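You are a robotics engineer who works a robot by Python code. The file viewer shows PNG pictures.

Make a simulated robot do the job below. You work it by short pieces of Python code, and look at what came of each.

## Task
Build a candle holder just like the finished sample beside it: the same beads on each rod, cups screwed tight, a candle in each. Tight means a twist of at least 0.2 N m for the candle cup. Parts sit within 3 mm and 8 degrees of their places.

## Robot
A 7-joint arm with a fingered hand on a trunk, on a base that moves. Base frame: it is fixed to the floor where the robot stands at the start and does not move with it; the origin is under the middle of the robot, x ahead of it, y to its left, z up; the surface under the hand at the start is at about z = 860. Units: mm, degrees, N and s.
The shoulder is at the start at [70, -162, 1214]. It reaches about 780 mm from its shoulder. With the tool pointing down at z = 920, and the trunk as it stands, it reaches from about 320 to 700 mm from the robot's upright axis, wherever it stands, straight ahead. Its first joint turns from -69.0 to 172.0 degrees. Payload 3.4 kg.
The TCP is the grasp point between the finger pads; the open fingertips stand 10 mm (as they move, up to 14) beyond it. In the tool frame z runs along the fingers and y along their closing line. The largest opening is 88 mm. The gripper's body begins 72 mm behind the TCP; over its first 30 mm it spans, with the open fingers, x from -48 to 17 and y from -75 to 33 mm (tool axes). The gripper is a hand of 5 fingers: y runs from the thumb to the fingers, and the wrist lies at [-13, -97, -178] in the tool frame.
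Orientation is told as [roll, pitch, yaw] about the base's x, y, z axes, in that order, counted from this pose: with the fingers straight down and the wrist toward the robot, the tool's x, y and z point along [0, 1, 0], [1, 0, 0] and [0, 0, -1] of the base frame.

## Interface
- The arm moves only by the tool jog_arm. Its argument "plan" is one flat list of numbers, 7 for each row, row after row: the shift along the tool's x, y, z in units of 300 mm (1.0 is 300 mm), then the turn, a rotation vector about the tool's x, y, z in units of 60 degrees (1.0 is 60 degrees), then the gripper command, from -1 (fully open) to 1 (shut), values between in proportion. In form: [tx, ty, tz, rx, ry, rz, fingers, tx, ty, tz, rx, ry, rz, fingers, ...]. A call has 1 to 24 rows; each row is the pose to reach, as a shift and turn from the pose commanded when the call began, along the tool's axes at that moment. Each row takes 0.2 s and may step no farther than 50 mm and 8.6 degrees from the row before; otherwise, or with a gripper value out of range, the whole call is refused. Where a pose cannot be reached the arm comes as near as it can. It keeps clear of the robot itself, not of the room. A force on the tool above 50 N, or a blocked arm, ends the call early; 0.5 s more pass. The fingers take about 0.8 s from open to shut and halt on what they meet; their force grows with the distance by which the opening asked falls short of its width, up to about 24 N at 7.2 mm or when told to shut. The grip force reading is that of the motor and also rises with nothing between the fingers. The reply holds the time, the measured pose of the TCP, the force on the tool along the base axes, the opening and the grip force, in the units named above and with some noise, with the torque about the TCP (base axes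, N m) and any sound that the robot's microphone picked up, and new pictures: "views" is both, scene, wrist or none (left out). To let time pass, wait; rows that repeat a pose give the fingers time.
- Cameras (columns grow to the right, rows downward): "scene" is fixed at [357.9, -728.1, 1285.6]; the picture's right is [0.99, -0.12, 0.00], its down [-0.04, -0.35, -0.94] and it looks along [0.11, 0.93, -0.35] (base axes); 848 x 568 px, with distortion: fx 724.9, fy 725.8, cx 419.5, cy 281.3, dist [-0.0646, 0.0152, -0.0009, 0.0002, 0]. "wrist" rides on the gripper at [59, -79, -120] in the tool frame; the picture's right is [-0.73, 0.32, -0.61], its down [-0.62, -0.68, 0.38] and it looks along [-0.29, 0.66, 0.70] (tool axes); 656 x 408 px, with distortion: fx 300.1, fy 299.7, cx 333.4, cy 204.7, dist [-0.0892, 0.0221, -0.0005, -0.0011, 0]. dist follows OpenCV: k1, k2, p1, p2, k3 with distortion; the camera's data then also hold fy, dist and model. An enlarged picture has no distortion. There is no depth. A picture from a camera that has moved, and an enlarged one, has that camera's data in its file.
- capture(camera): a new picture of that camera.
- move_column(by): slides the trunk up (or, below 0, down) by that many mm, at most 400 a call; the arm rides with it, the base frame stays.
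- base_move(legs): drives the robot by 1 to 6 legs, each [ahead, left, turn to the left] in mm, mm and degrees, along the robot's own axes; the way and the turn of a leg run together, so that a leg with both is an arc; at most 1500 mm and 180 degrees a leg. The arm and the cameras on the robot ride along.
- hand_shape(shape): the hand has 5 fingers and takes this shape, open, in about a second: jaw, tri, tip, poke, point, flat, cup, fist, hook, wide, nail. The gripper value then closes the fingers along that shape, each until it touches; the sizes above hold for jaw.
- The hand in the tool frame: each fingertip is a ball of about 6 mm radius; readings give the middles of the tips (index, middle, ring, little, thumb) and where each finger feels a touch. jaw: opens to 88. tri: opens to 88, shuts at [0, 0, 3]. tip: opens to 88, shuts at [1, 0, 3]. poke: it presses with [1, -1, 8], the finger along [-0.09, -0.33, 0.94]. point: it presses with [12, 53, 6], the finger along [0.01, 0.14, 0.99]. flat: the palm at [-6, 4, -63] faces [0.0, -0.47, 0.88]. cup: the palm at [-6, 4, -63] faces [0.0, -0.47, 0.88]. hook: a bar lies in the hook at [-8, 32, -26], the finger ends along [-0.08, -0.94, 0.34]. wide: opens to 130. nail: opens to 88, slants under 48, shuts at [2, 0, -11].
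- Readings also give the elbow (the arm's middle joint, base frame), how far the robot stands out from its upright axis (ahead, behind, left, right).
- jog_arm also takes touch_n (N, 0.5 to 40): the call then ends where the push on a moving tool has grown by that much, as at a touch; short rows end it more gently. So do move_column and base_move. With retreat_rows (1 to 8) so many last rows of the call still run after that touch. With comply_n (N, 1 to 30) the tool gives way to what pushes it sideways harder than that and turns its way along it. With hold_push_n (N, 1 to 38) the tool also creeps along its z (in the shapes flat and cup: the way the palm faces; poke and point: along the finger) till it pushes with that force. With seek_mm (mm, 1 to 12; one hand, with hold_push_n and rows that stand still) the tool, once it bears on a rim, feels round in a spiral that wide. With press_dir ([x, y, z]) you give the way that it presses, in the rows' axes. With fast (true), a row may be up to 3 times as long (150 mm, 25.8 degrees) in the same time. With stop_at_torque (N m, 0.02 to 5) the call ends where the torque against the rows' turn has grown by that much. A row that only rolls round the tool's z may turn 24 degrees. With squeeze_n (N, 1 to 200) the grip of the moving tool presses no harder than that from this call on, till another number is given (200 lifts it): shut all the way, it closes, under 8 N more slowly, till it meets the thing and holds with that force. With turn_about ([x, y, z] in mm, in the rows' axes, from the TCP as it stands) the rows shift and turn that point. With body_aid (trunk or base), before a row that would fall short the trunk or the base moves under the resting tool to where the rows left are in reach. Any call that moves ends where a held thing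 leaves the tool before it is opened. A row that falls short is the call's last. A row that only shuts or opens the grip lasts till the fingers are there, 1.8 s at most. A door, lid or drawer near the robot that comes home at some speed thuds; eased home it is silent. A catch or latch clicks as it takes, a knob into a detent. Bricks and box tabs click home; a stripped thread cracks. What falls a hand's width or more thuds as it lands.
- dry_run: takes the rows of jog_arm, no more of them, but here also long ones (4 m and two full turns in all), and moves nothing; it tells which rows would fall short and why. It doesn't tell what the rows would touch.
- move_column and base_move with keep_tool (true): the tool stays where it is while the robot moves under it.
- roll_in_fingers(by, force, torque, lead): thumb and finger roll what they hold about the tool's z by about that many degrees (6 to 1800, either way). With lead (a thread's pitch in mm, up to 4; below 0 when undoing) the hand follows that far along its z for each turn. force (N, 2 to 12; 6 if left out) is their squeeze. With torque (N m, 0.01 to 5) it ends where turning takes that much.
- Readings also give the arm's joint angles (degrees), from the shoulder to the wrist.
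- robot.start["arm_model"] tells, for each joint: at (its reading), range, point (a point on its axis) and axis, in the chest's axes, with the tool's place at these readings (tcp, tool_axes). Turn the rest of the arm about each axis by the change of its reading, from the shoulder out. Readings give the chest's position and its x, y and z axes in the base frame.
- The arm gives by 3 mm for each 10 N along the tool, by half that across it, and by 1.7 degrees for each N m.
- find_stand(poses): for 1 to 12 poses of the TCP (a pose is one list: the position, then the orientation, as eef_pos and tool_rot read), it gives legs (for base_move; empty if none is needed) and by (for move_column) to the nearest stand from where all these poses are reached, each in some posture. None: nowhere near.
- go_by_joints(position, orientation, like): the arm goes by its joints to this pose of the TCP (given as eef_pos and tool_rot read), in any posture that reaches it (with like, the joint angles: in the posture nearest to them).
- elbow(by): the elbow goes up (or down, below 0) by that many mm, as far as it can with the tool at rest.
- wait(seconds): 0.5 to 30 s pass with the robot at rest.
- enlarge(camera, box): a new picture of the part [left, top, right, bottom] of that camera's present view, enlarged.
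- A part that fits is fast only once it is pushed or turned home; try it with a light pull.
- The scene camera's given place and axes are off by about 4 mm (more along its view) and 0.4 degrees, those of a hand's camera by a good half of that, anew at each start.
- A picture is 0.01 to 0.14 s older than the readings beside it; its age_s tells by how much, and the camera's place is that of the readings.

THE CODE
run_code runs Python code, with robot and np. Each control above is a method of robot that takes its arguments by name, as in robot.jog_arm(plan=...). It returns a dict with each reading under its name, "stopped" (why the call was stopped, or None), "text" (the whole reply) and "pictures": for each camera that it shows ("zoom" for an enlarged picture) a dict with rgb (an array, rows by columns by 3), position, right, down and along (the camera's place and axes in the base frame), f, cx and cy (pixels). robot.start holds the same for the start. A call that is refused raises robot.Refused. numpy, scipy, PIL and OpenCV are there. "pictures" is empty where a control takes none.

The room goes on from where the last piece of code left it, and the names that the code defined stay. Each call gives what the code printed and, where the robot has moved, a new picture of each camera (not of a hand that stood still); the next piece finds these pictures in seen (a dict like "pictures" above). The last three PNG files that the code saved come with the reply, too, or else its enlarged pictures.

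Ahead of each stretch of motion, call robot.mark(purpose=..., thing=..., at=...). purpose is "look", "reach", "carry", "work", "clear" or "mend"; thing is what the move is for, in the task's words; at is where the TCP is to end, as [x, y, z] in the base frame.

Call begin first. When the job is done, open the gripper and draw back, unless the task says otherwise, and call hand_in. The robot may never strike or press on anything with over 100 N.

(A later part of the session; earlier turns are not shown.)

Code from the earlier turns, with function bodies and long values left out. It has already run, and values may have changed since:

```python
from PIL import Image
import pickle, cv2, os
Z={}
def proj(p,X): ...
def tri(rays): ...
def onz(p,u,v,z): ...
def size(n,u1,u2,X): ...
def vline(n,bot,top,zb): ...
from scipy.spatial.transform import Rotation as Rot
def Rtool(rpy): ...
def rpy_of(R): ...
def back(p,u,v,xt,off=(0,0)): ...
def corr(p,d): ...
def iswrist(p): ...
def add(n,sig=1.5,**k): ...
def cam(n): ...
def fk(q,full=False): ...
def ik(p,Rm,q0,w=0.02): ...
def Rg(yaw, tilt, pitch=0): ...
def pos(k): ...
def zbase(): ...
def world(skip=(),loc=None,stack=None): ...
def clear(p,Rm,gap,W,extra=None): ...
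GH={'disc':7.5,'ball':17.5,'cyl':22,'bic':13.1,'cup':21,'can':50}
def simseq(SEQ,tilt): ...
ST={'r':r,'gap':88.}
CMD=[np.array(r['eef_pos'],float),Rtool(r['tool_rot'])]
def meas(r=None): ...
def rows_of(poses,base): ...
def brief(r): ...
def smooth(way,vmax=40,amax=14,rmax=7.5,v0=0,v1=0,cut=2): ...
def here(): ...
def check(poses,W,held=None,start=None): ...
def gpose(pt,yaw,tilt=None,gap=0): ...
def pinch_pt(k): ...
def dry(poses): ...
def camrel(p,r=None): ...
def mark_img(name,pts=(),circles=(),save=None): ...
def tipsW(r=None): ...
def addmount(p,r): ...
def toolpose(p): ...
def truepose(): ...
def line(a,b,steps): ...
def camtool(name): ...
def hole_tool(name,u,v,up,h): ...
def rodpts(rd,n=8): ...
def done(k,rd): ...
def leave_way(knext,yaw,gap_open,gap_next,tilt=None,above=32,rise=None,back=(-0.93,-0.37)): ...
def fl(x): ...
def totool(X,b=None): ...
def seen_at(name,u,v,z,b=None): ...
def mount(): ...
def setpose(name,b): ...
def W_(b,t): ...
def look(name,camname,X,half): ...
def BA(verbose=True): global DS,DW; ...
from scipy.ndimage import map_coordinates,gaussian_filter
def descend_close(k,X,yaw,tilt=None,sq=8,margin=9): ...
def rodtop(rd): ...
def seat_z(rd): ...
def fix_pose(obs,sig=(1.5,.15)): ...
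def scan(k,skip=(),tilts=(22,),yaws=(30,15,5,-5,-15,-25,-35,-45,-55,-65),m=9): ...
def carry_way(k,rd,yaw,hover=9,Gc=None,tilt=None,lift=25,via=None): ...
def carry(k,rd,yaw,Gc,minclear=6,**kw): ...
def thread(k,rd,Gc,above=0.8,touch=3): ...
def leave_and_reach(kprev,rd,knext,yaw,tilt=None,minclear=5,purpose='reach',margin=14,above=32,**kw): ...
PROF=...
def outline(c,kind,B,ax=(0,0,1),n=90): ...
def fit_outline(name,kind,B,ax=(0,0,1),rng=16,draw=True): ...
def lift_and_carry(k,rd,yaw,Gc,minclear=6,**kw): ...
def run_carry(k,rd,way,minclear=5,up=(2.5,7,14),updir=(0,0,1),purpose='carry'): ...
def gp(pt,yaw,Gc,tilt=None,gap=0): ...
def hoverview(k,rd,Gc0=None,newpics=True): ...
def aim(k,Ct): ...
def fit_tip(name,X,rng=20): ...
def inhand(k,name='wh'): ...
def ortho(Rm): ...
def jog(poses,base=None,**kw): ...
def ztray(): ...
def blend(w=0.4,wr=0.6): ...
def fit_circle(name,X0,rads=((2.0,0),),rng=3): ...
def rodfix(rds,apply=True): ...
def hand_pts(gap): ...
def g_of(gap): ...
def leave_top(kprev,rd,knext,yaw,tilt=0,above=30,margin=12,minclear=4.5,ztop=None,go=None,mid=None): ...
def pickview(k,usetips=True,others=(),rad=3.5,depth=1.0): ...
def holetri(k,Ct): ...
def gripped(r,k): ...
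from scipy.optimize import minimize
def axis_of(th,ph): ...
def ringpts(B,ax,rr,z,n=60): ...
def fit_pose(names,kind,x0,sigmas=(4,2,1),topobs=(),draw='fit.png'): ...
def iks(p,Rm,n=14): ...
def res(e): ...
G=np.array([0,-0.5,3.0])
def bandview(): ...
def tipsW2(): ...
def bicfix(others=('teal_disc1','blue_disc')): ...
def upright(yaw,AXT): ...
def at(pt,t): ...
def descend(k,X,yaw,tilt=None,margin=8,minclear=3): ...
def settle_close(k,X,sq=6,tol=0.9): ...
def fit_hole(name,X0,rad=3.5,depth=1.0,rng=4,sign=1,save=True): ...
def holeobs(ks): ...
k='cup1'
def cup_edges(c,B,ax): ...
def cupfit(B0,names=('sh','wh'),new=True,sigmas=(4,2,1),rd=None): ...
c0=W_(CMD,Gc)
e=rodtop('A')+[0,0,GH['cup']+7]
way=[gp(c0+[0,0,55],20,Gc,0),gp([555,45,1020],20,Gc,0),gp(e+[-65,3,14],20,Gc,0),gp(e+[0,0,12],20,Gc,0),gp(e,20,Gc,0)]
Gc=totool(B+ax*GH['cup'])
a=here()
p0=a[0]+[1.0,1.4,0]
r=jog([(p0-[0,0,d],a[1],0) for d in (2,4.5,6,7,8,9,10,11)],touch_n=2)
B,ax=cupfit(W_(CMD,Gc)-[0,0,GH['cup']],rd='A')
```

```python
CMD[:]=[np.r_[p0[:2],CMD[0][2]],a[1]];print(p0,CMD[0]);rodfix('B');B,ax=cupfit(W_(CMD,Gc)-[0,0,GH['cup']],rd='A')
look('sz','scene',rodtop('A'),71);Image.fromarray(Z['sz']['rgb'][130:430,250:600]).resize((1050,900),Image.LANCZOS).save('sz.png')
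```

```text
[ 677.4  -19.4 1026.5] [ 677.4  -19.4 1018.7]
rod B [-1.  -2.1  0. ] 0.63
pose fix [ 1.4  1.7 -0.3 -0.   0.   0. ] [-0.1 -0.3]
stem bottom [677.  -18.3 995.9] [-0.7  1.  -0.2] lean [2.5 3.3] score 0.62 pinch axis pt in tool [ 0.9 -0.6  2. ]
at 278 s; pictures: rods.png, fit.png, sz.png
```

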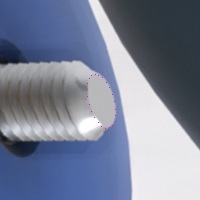

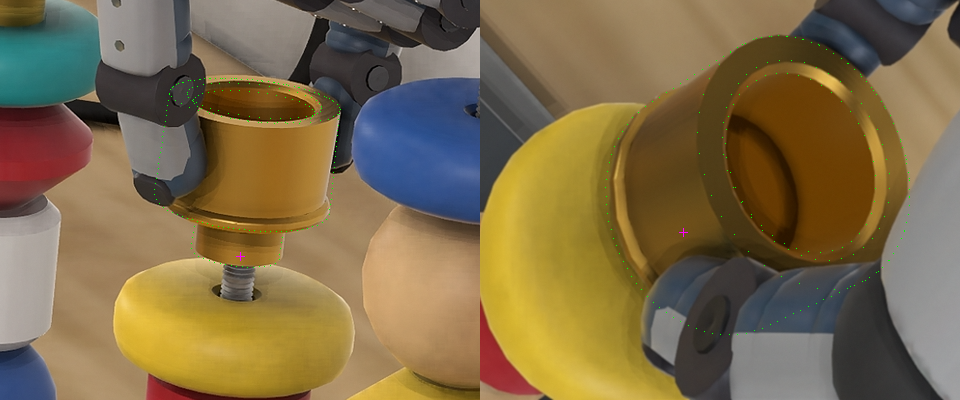

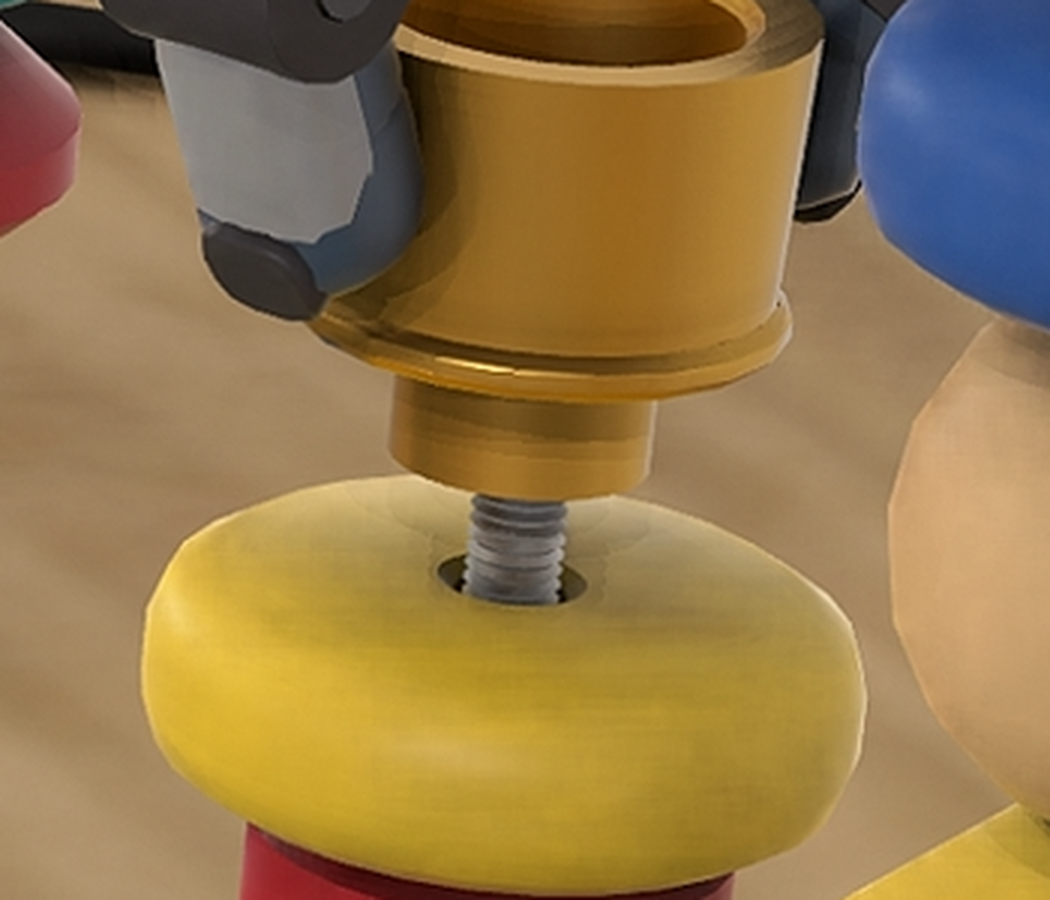

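```python
a=here();p0=a[0]+[-1.0,-1.9,0.4];r=jog([(p0,a[1],0),(p0,a[1],0)])
rodfix('B');B,ax=cupfit(W_(CMD,Gc)-[0,0,GH['cup']],rd='A');print('axis from hand pose',W_(CMD,Gc)-rodtop('A'))
```

```text
t 279.0 pos [677.4, -19.3, 1019.0] rot [0.3, 0.1, 20.0] F [0.0, -0.5, -0.6] T [-0.06, 0.0, -0.04] gap 22.6 grip 8.6  
  | touch: [[1.3, 14.2, 3.0], -, -, -, [-0.7, -14.6, 2.6]]
  | joints allow a turn about the tool's z of: [60.0, -10.0]
  tips [1.2, 16.7, 4.3] [0.5, -18.0, 2.8] q [96.8, 13.6, -110.4, 56.5, -90.9, 44.2, -151.2]
  meas-cmd [-0.4  0.4  0.3] [0.1 0.1 0. ]
rod B [ 1.5 -1.3  0. ] 0.61
pose fix [-0.4  0.3 -0.8  0.  -0.  -0. ] [-0.1  0. ]
stem bottom [676.4 -18.3 995.4] [-1.4  1.1 -0.7] lean [ 0.7 -0.5] score 0.74 pinch axis pt in tool [ 1.2 -0.4  2.1]
axis from hand pose [ 0.   0.2 19. ]
at 279 s; pictures: scene, wrist, rods.png, fit.png
```

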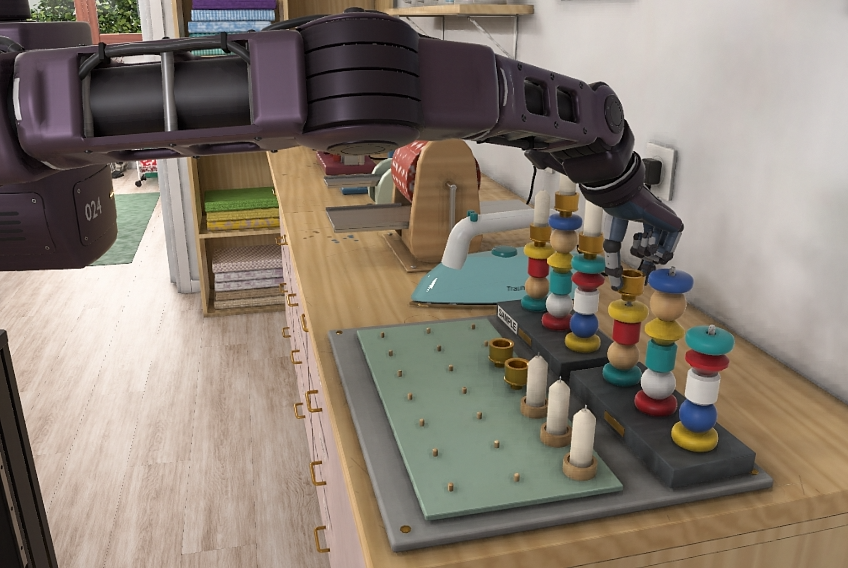

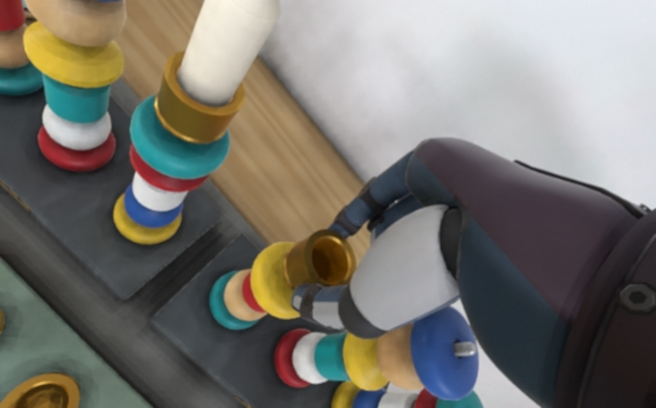

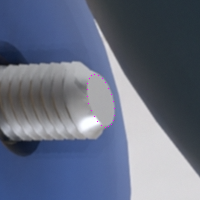

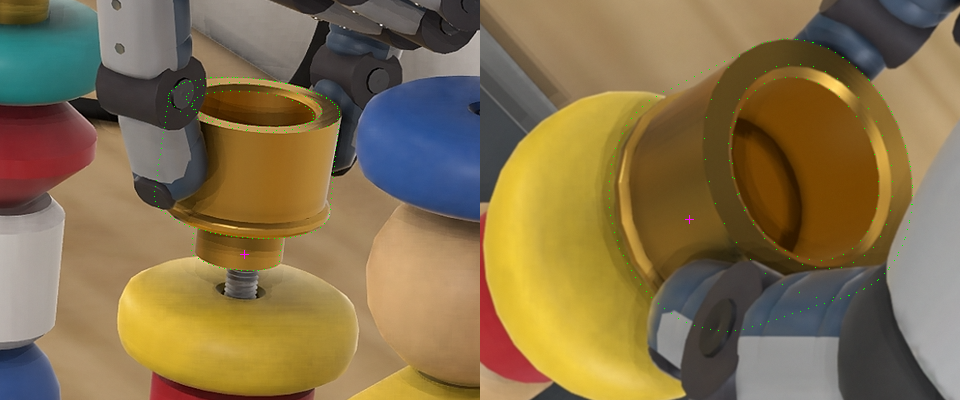

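```python
import inspect
look('s1','scene',rodtop('A')+[0,0,5],71);look('w1','wrist',rodtop('A')+[0,0,8],80)
Image.fromarray(Z['s1']['rgb']).save('a.png');Image.fromarray(Z['w1']['rgb']).save('b.png')
Image.fromarray(robot.capture(camera='scene')['pictures']['scene']['rgb']).save('c.png')
print(CMD[0],rpy_of(CMD[1]))
```

```text
[ 677.4  -19.4 1017.9] [ 0.2  0.1 20. ]
at 279 s; pictures: a.png, b.png, c.png
```

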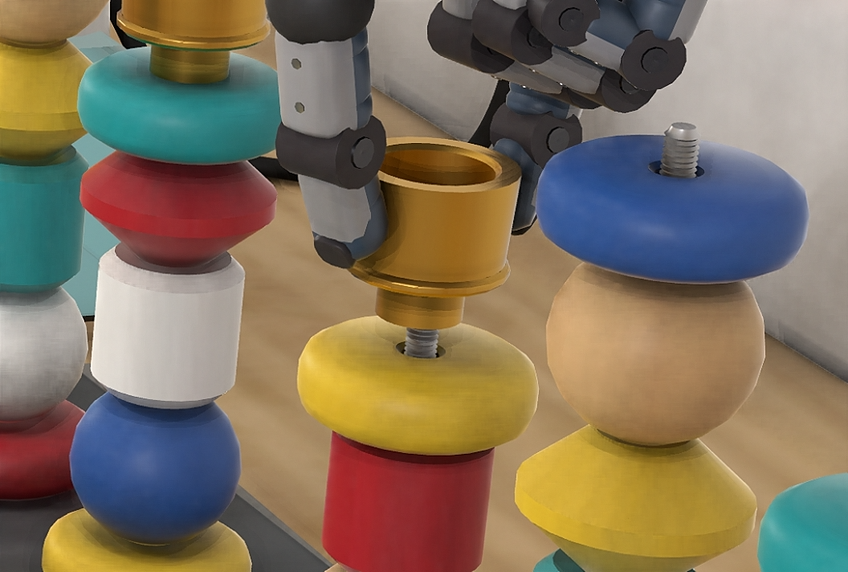

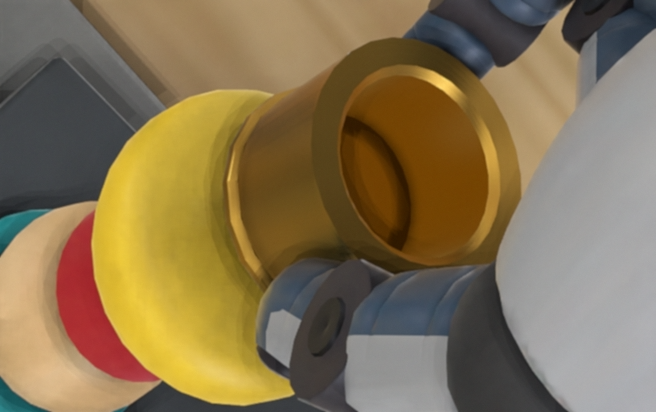

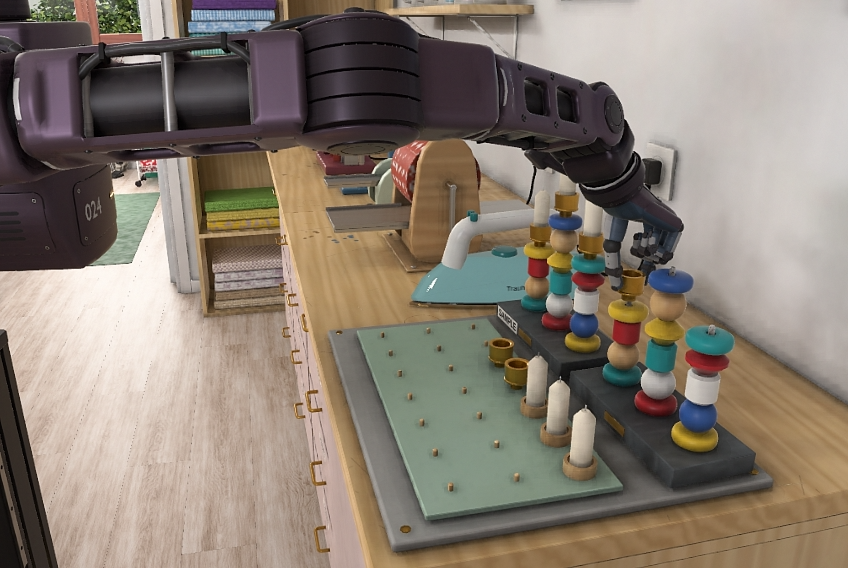

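```python
robot.mark(purpose='work',thing='candle cup',at=fl(np.r_[rodtop('A')[:2],seat_z('A')+GH['cup']+3]))
a=here();p0=CMD[0].copy();R0=CMD[1].copy()
r=jog([(a[0],a[1],0)]*5,hold_push_n=3,squeeze_n=8)
print(CMD[0]-p0)
look('s1','scene',rodtop('A')+[0,0,5],71);look('w1','wrist',rodtop('A')+[0,0,8],80)
Image.fromarray(Z['s1']['rgb']).save('a.png');Image.fromarray(Z['w1']['rgb']).save('b.png')
```

```text
t 280.3 pos [677.4, -19.2, 1013.3] rot [0.3, 0.0, 19.9] F [2.1, -1.1, 2.4] T [0.02, -0.02, 0.0] gap 22.6 grip 7.5  
  | mean force: [0.53, -0.3, -0.33]
  | touch: [[0.9, 15.3, 2.5], -, -, -, [-0.3, -13.4, 1.4]]
  | joints allow a turn about the tool's z of: [60.0, -10.0]
  tips [-0.2, 18.1, 3.2] [1.0, -19.0, 2.2] q [96.3, 13.6, -110.6, 56.5, -91.4, 43.6, -150.9]
  meas-cmd [0. 0. 0.] [0. 0. 0.]
[-0.   0.2 -4.6]
at 280 s; pictures: scene, wrist, a.png, b.png
```

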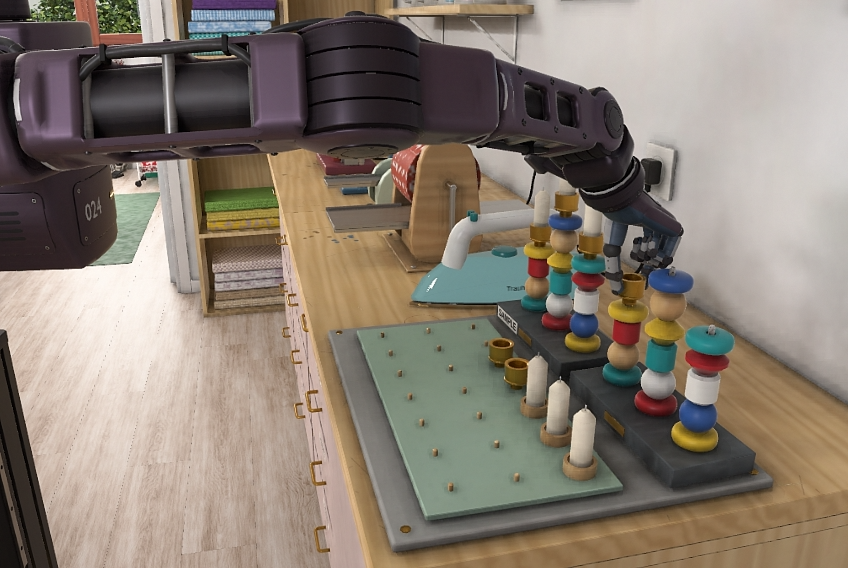

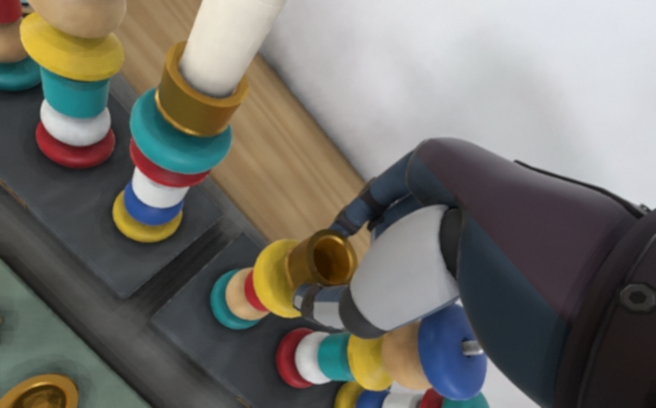

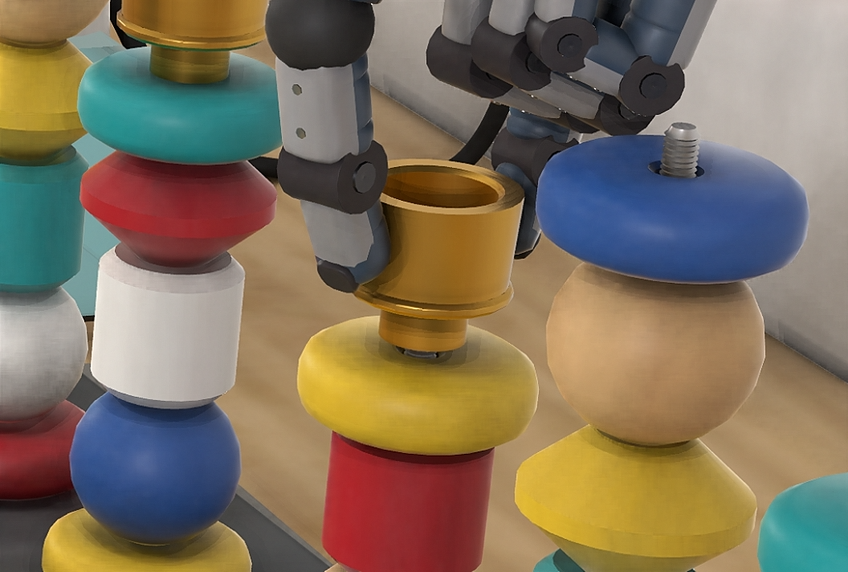

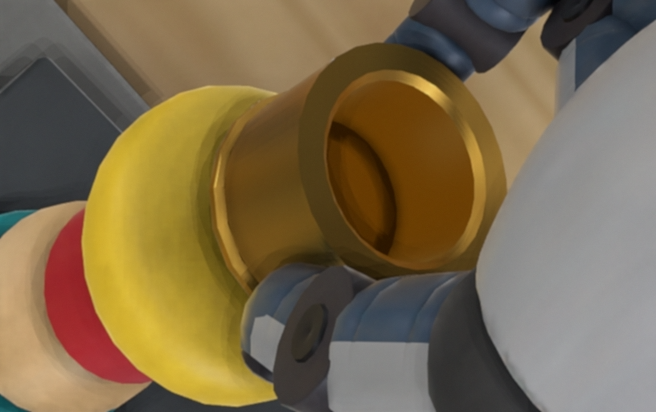

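```python
B,ax=cupfit(np.r_[rodtop('A')[:2],991.5],rd='A')
def after(r,moved=True):
    ST['r']=r;ST['gap']=r['finger_gap'];brief(r)
    if moved: CMD[:]=meas(r)
r=robot.roll_in_fingers(by=1080,lead=1.0,torque=0.3,force=8)
after(r);print(r['text'])
look('s1','scene',rodtop('A')+[0,0,5],71);look('w1','wrist',rodtop('A')+[0,0,8],80)
Image.fromarray(Z['s1']['rgb']).save('a.png');Image.fromarray(Z['w1']['rgb']).save('b.png')
```

```text
stem bottom [677.2 -20.1 990.9] [-0.6 -0.7 -5.2] lean [1.2 3. ] score 0.59 pinch axis pt in tool [-0.   0.3  2. ]
t 356.1 pos [680.6, -20.4, 1008.9] rot [-0.1, 0.2, -19.7] F [-1.0, 0.0, -0.2] T [0.01, 0.02, 0.0] gap 33.6 grip 0.1  
  | mean force: [-0.64, -0.96, -0.33]
  | touch: [-, -, -, -, [-0.8, -17.5, 1.6]]
  | fingers rolled: 1041.0
  | strokes: 27
  tips [-0.5, 23.1, 4.1] [0.6, -23.4, 3.0] q [97.6, 2.7, -117.2, 50.2, -103.5, 61.5, -103.5]
time: 356.1
eef_pos: [680.6, -20.4, 1008.9]
tool_rot: [-0.1, 0.2, -19.7]
wrist_force: [-1.0, 0.0, -0.2]
mean force: [-0.64, -0.96, -0.33]
ft_torque: [0.01, 0.02, 0.0]
finger_gap: 33.6
grip_force: 0.1
shape: tip
fingertips: [[-0.5, 23.1, 4.1], [-7.4, -3.1, -40.5], [-20.7, -6.1, -46.7], [-30.4, -6.6, -52.0], [0.6, -23.4, 3.0]]
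touch: [-, -, -, -, [-0.8, -17.5, 1.6]]
joint angles: [97.6, 2.7, -117.2, 50.2, -103.5, 61.5, -103.5]
elbow: [379.4, -150.6, 1246.1]
trunk travel left (down, up): [-703.0, 237.0]
robot x, y, heading: [2.1, -1.9, 0.2]
stands out: [724.0, 261.0, 261.0, 261.0]
chest position: [2.2, 0.2, 1216.8]
chest axes: [[1.0, 0.0, -0.0013], [0.0, 1.0, 0.0008], [0.0013, -0.0008, 1.0]]
fingers rolled: 1041.0
strokes: 27
at 356 s; pictures: scene, wrist, fit.png, a.png, b.png
```

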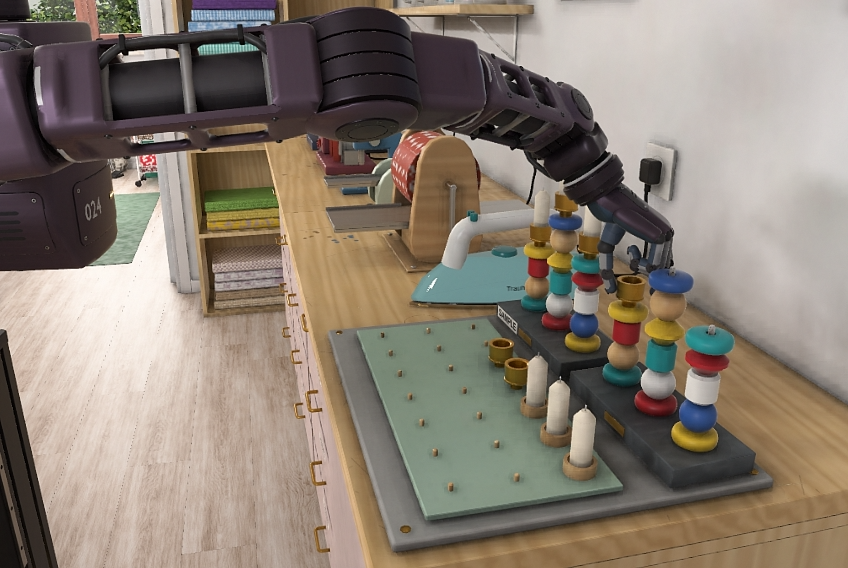

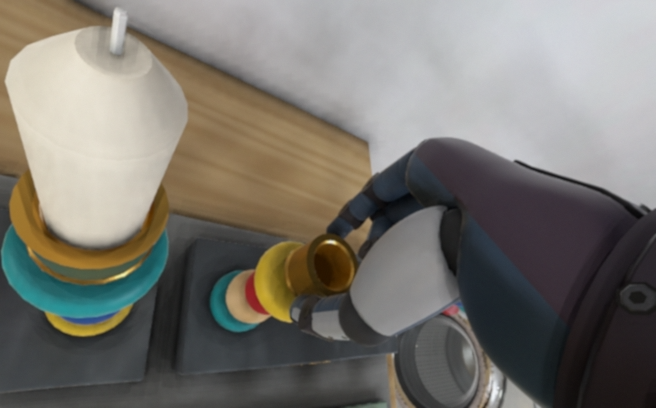

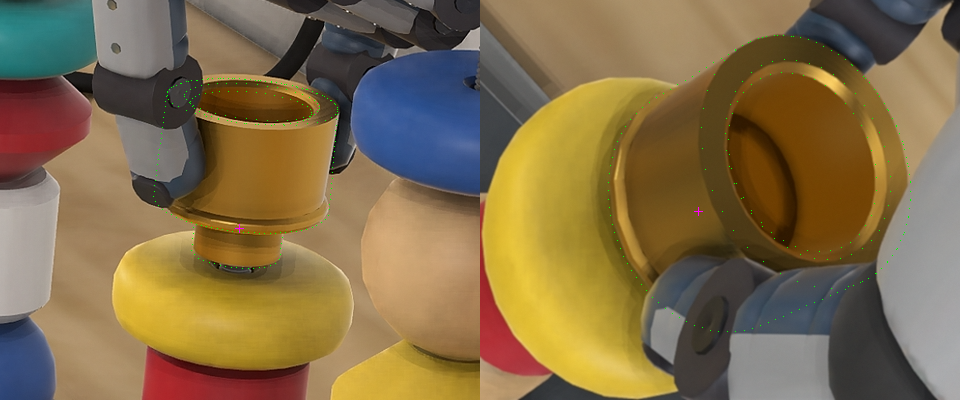

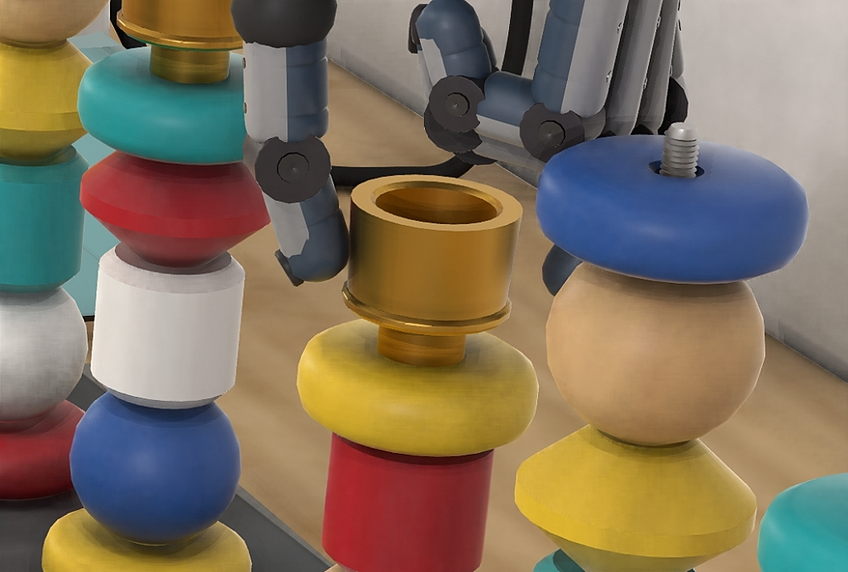

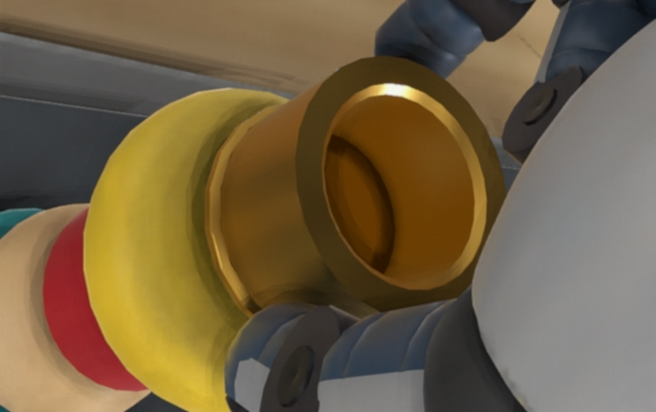

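```python
blend()
B,ax=cupfit(np.r_[rodtop('A')[:2],989.6],rd='A')
print(clear(CMD[0],CMD[1],33.6,world(['cup1'])))
sc=robot.capture(camera='scene')['pictures']['scene']['rgb'];s0=robot.start['pictures']['scene']['rgb']
box=(480,150,760,400)
A_=Image.fromarray(s0).crop(box).resize((700,625),Image.LANCZOS);B_=Image.fromarray(sc).crop(box).resize((700,625),Image.LANCZOS)
Image.fromarray(np.hstack([np.array(A_),np.array(B_)])).save('a.png')
look('s2','scene',np.array([690,-60,1040]),71);Image.fromarray(Z['s2']['rgb']).save('b.png')
```

```text
readings-cmd [-0.   0.1 -0.3]
stem bottom [678.  -18.5 987.8] [ 0.3  0.8 -8.3] lean [ 0.3 -0.2] score 0.7 pinch axis pt in tool [ 1.5 -2.6  0.5]
(np.float64(-0.1), 'blue_disc')
at 356 s; pictures: fit.png, a.png, b.png
```

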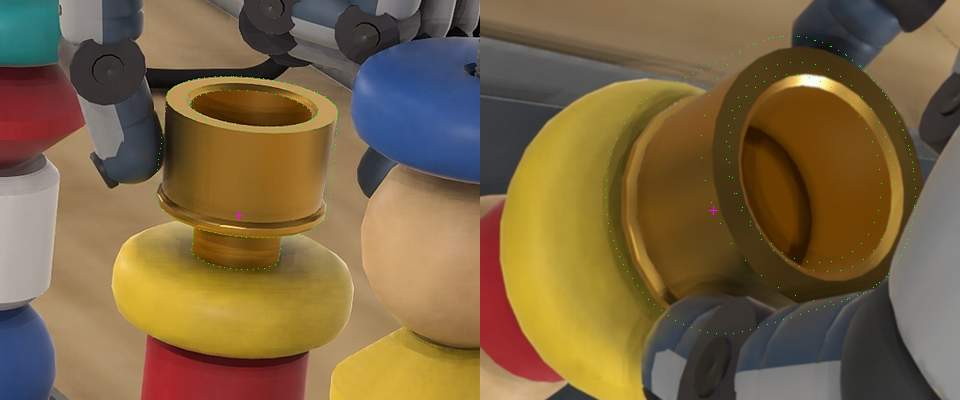

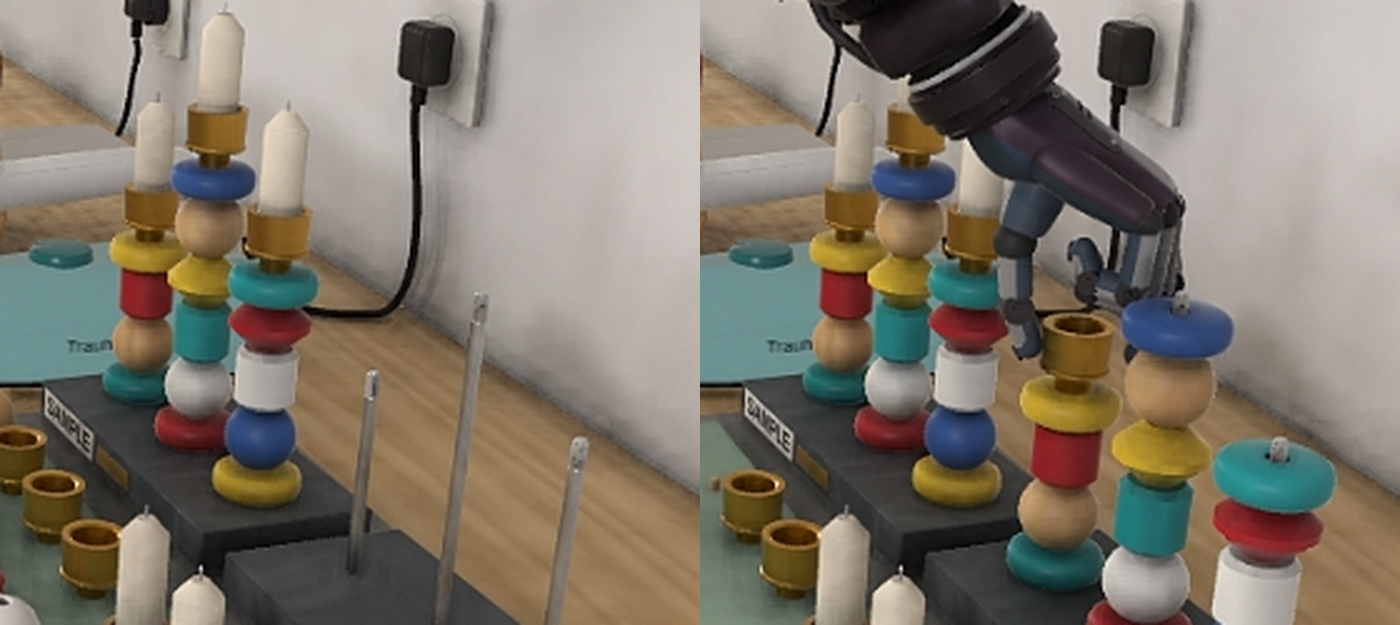

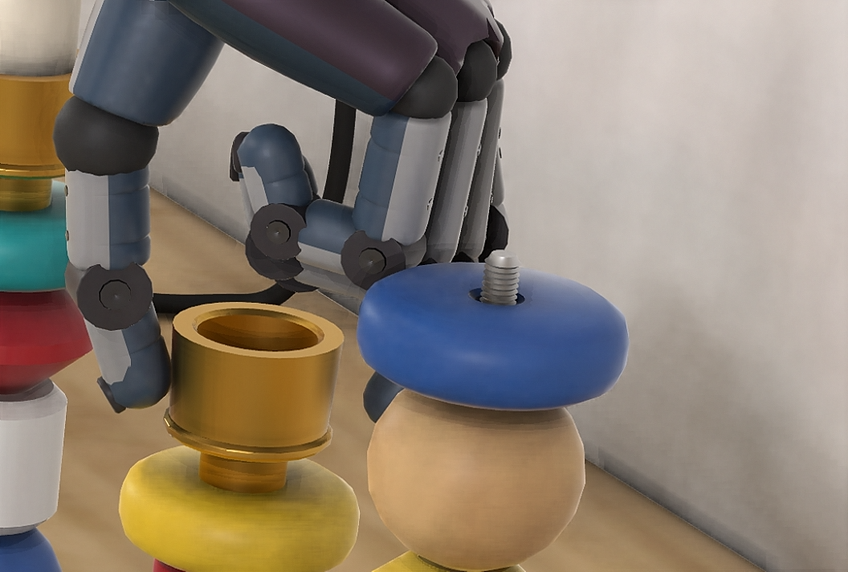

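```python
done('cup1','A')
cA=np.r_[rodtop('A')[:2],988.4+GH['cup']]
robot.mark(purpose='work',thing='candle cup',at=fl(cA+[0,0,3]))
a=here()
way=[a,gp(cA,0,G,0,37),gp(cA,22,G,0,37)]
leg=smooth(way,amax=8)
print(len(leg),[clear(p,R,g,world(['cup1']))[0] for p,R,g in leg],dry(leg))
r=jog(leg);blend()
B,ax=cupfit(np.r_[rodtop('A')[:2],988.4],rd='A')
B2,ax2=cupfit(np.r_[rodtop('A')[:2],988.4],names=('wh',),new=False,rd='A')
```

```text
12 [np.float64(0.1), np.float64(0.9), np.float64(2.4), np.float64(4.8), np.float64(7.1), np.float64(8.6), np.float64(9.8), np.float64(11.2), np.float64(12.6), np.float64(13.8), np.float64(14.4), np.float64(14.4)] every row is in reach
t 358.8 pos [679.2, -18.4, 1014.1] rot [0.2, 0.0, 27.7] F [-0.2, -0.2, -0.5] T [0.02, 0.01, -0.01] gap 35.0 grip 0.1  
  | joints allow a turn about the tool's z of: [70.0, 0.0]
  tips [-0.2, 24.1, 3.7] [0.2, -24.8, 3.1] q [93.1, 14.0, -104.4, 53.0, -87.6, 44.7, -165.9]
  meas-cmd [1.  0.6 2.2] [0.2 0.1 5.7]
  readings-cmd [1.  0.5 1.3]
stem bottom [677.5 -19.5 988.3] [-0.3 -0.2 -7.7] lean [ 0.6 -0.1] score 0.76 pinch axis pt in tool [-0.1 -1.2  3.6]
stem bottom [681.7 -19.5 985.1] [  3.9  -0.2 -11. ] lean [-2.1  0.4] score 0.35 pinch axis pt in tool [-2.   1.5  6.8]
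at 359 s; pictures: scene, wrist, fit.png
```

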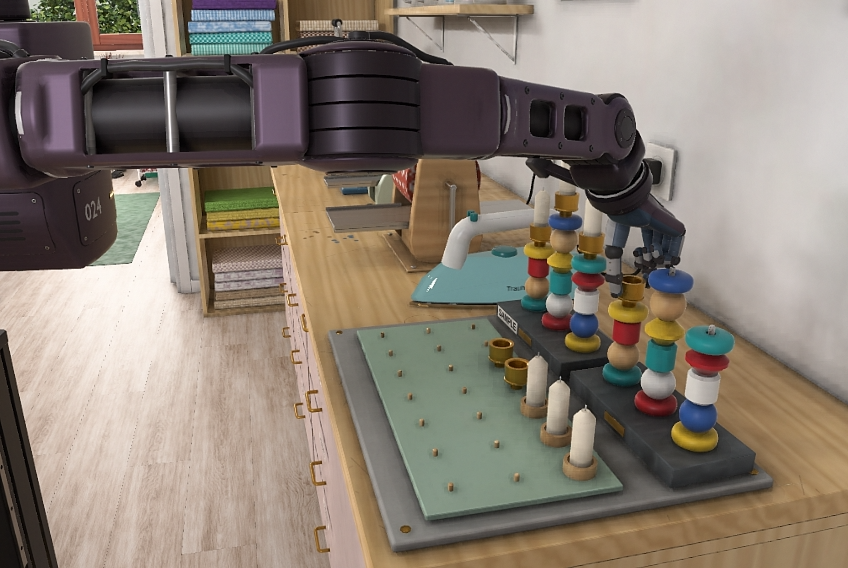

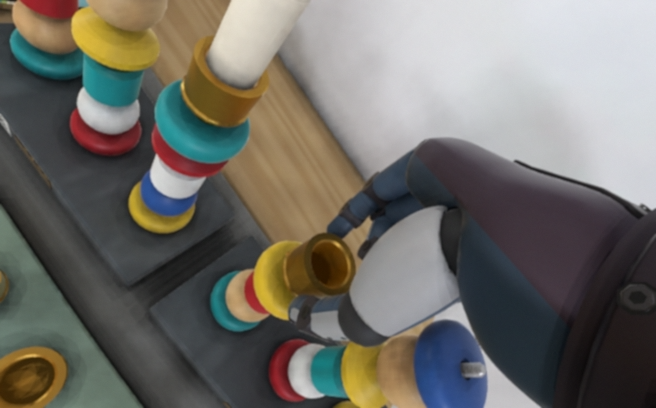

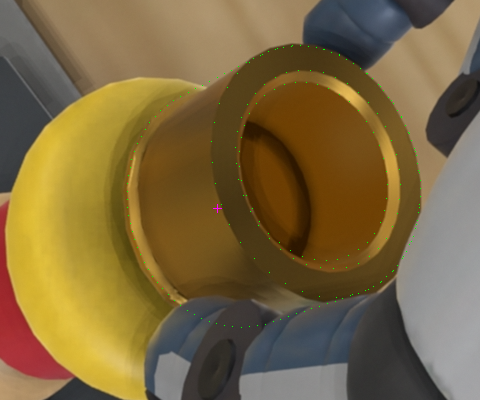

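```python
CMD[1]=ortho(meas()[1]);y0=rpy_of(CMD[1])[2];print(y0)
cA=np.r_[rodtop('A')[:2],988.4+GH['cup']]
R0=CMD[1].copy()
def turnrows(c,Gc,R0,degs,gap=0):
    out=[]
    for d in degs:
        R=Rot.from_euler('z',-d,degrees=True).as_matrix()@R0;out.append((c-R@Gc,R,gap))
    return out
Gt=np.array([0,-0.4,3.4])
r=jog(turnrows(cA,Gt,R0,[0]),squeeze_n=18)
rows=turnrows(cA,Gt,R0,np.arange(3,34,3))
print([clear(p,R,23,world(['cup1']))[0] for p,R,g in rows])
r=jog(rows,stop_at_torque=0.28)
print(r['text'])
```

```text
27.700000000000014
t 360.1 pos [679.3, -17.0, 1011.6] rot [0.2, 0.0, 27.7] F [-0.2, 0.7, 1.1] T [-0.03, 0.01, 0.03] gap 20.4 grip 8.9  
  | touch: [[-1.2, 12.0, 2.3], -, -, -, [0.0, -15.5, 2.0]]
  | joints allow a turn about the tool's z of: [70.0, 0.0]
  tips [0.0, 16.2, 3.0] [0.8, -19.9, 1.9] q [93.2, 14.1, -104.6, 53.4, -87.9, 44.5, -165.4]
  meas-cmd [ 1.2  2.1 -0.7] [ 0.2  0.1 27.7]
[np.float64(14.2), np.float64(14.2), np.float64(13.5), np.float64(12.5), np.float64(11.5), np.float64(10.7), np.float64(10.1), np.float64(9.6), np.float64(9.0), np.float64(8.5), np.float64(8.0)]
t 364.2 pos [679.2, -14.9, 1012.4] rot [0.2, -0.5, -4.4] F [2.8, 4.8, -0.2] T [0.04, 0.0, 0.35] gap 20.1 grip 18.3  
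  | touch: [[0.9, 14.4, 3.0], -, -, -, [0.1, -13.5, 1.6]]
  | joints allow a turn about the tool's z of: [40.0, -30.0]
  tips [2.7, 15.8, 4.5] [1.6, -17.7, 0.7] q [98.2, 8.4, -115.0, 57.9, -104.9, 53.6, -114.6]
  meas-cmd [1.  4.4 0.1] [ 0.  -0.5 28.6]
time: 364.2
eef_pos: [679.2, -14.9, 1012.4]
tool_rot: [0.2, -0.5, -4.4]
wrist_force: [2.8, 4.8, -0.2]
ft_torque: [0.04, 0.0, 0.35]
finger_gap: 20.1
grip_force: 18.3
shape: tip
fingertips: [[2.7, 15.8, 4.5], [-7.8, -3.3, -49.1], [-20.6, -2.7, -55.1], [-30.9, -5.0, -59.6], [1.6, -17.7, 0.7]]
touch: [[0.9, 14.4, 3.0], -, -, -, [0.1, -13.5, 1.6]]
joint angles: [98.2, 8.4, -115.0, 57.9, -104.9, 53.6, -114.6]
elbow: [374.9, -181.8, 1252.7]
joints allow a turn about the tool's z of: [40.0, -30.0]
trunk travel left (down, up): [-703.0, 237.0]
robot x, y, heading: [2.1, -1.9, 0.2]
stands out: [716.0, 261.0, 261.0, 261.0]
chest position: [1.3, 0.2, 1216.5]
chest axes: [[1.0, 0.0, -0.0024], [0.0, 1.0, 0.0001], [0.0024, -0.0001, 1.0]]
at 364 s; pictures: scene, wrist
```

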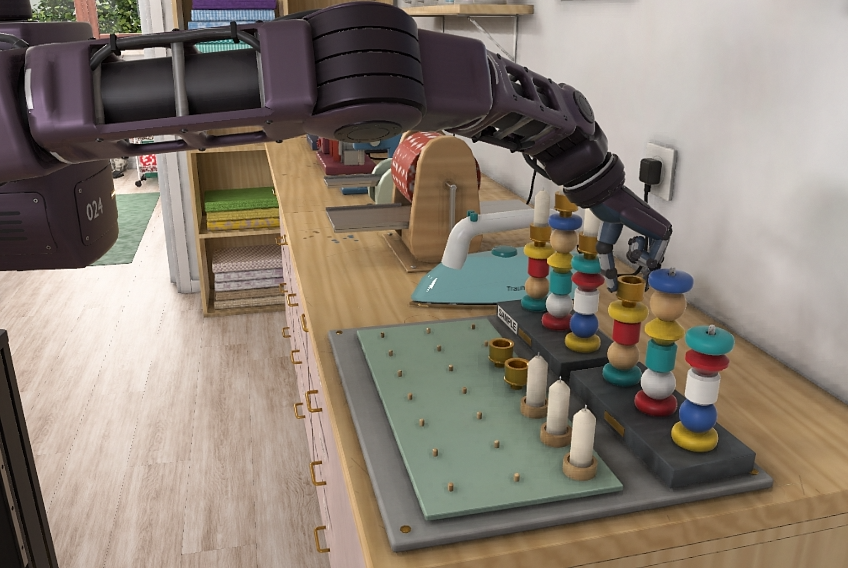

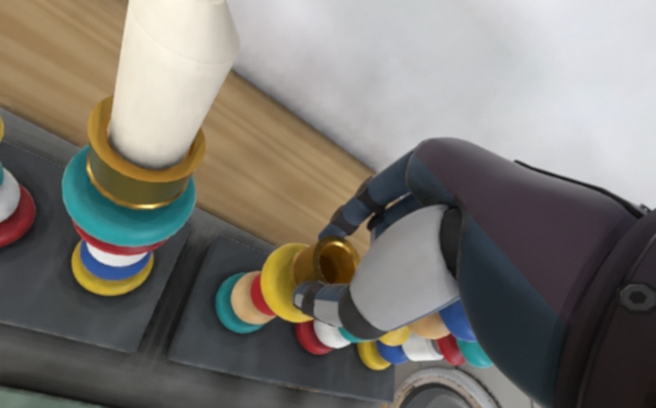

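```python
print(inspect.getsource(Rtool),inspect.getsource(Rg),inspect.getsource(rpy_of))
R0=np.array([[0,1,0],[1,0,0],[0,0,-1.]])
r=robot.wait(seconds=0.5);after(r);blend()
print(rpy_of(CMD[1]),CMD[0], rpy_of(toolpose(robot.capture(camera='wrist')['pictures']['wrist'])[1]))
print(clear(CMD[0],CMD[1],21,world(['cup1'])))
look('s1','scene',rodtop('A')+[5,0,25],71);look('w1','wrist',rodtop('A')+[0,0,8],80)
Image.fromarray(Z['s1']['rgb']).save('a.png');Image.fromarray(Z['w1']['rgb']).save('b.png')
# which globals do my helpers use?
import types
used=set()
for n,f in list(globals().items()):
    if isinstance(f,types.FunctionType) and f.__globals__ is globals():
        def names(c):
            s=set(c.co_names)
            for k_ in c.co_consts:
                if isinstance(k_,types.CodeType): s|=names(k_)
            return s
        used|={x for x in names(f.__code__) if x in globals() and not isinstance(globals()[x],(types.FunctionType,types.ModuleType,type))}
print(sorted(used))
```

```text
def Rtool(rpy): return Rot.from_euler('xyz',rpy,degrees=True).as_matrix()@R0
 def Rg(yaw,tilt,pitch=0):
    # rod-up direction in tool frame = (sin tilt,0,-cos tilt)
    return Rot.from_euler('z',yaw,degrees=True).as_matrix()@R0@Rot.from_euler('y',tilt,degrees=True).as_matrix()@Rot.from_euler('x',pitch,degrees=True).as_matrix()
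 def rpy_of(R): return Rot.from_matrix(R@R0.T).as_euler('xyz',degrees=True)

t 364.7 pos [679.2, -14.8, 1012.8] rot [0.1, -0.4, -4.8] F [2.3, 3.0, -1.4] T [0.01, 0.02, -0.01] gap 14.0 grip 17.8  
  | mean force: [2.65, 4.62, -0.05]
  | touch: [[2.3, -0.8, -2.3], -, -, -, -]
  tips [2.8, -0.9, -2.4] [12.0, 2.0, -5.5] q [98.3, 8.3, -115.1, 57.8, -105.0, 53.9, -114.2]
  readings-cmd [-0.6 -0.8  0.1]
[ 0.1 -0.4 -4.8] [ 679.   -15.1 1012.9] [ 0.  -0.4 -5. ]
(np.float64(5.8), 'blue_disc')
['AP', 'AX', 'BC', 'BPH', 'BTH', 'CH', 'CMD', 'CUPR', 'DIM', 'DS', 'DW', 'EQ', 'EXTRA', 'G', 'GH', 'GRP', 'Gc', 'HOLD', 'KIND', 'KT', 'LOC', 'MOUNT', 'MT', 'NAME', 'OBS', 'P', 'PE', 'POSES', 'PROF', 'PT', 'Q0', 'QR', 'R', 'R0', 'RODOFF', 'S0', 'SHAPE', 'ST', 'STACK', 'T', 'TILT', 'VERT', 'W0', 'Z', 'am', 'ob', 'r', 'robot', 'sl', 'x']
at 365 s; pictures: scene, wrist, a.png, b.png
```

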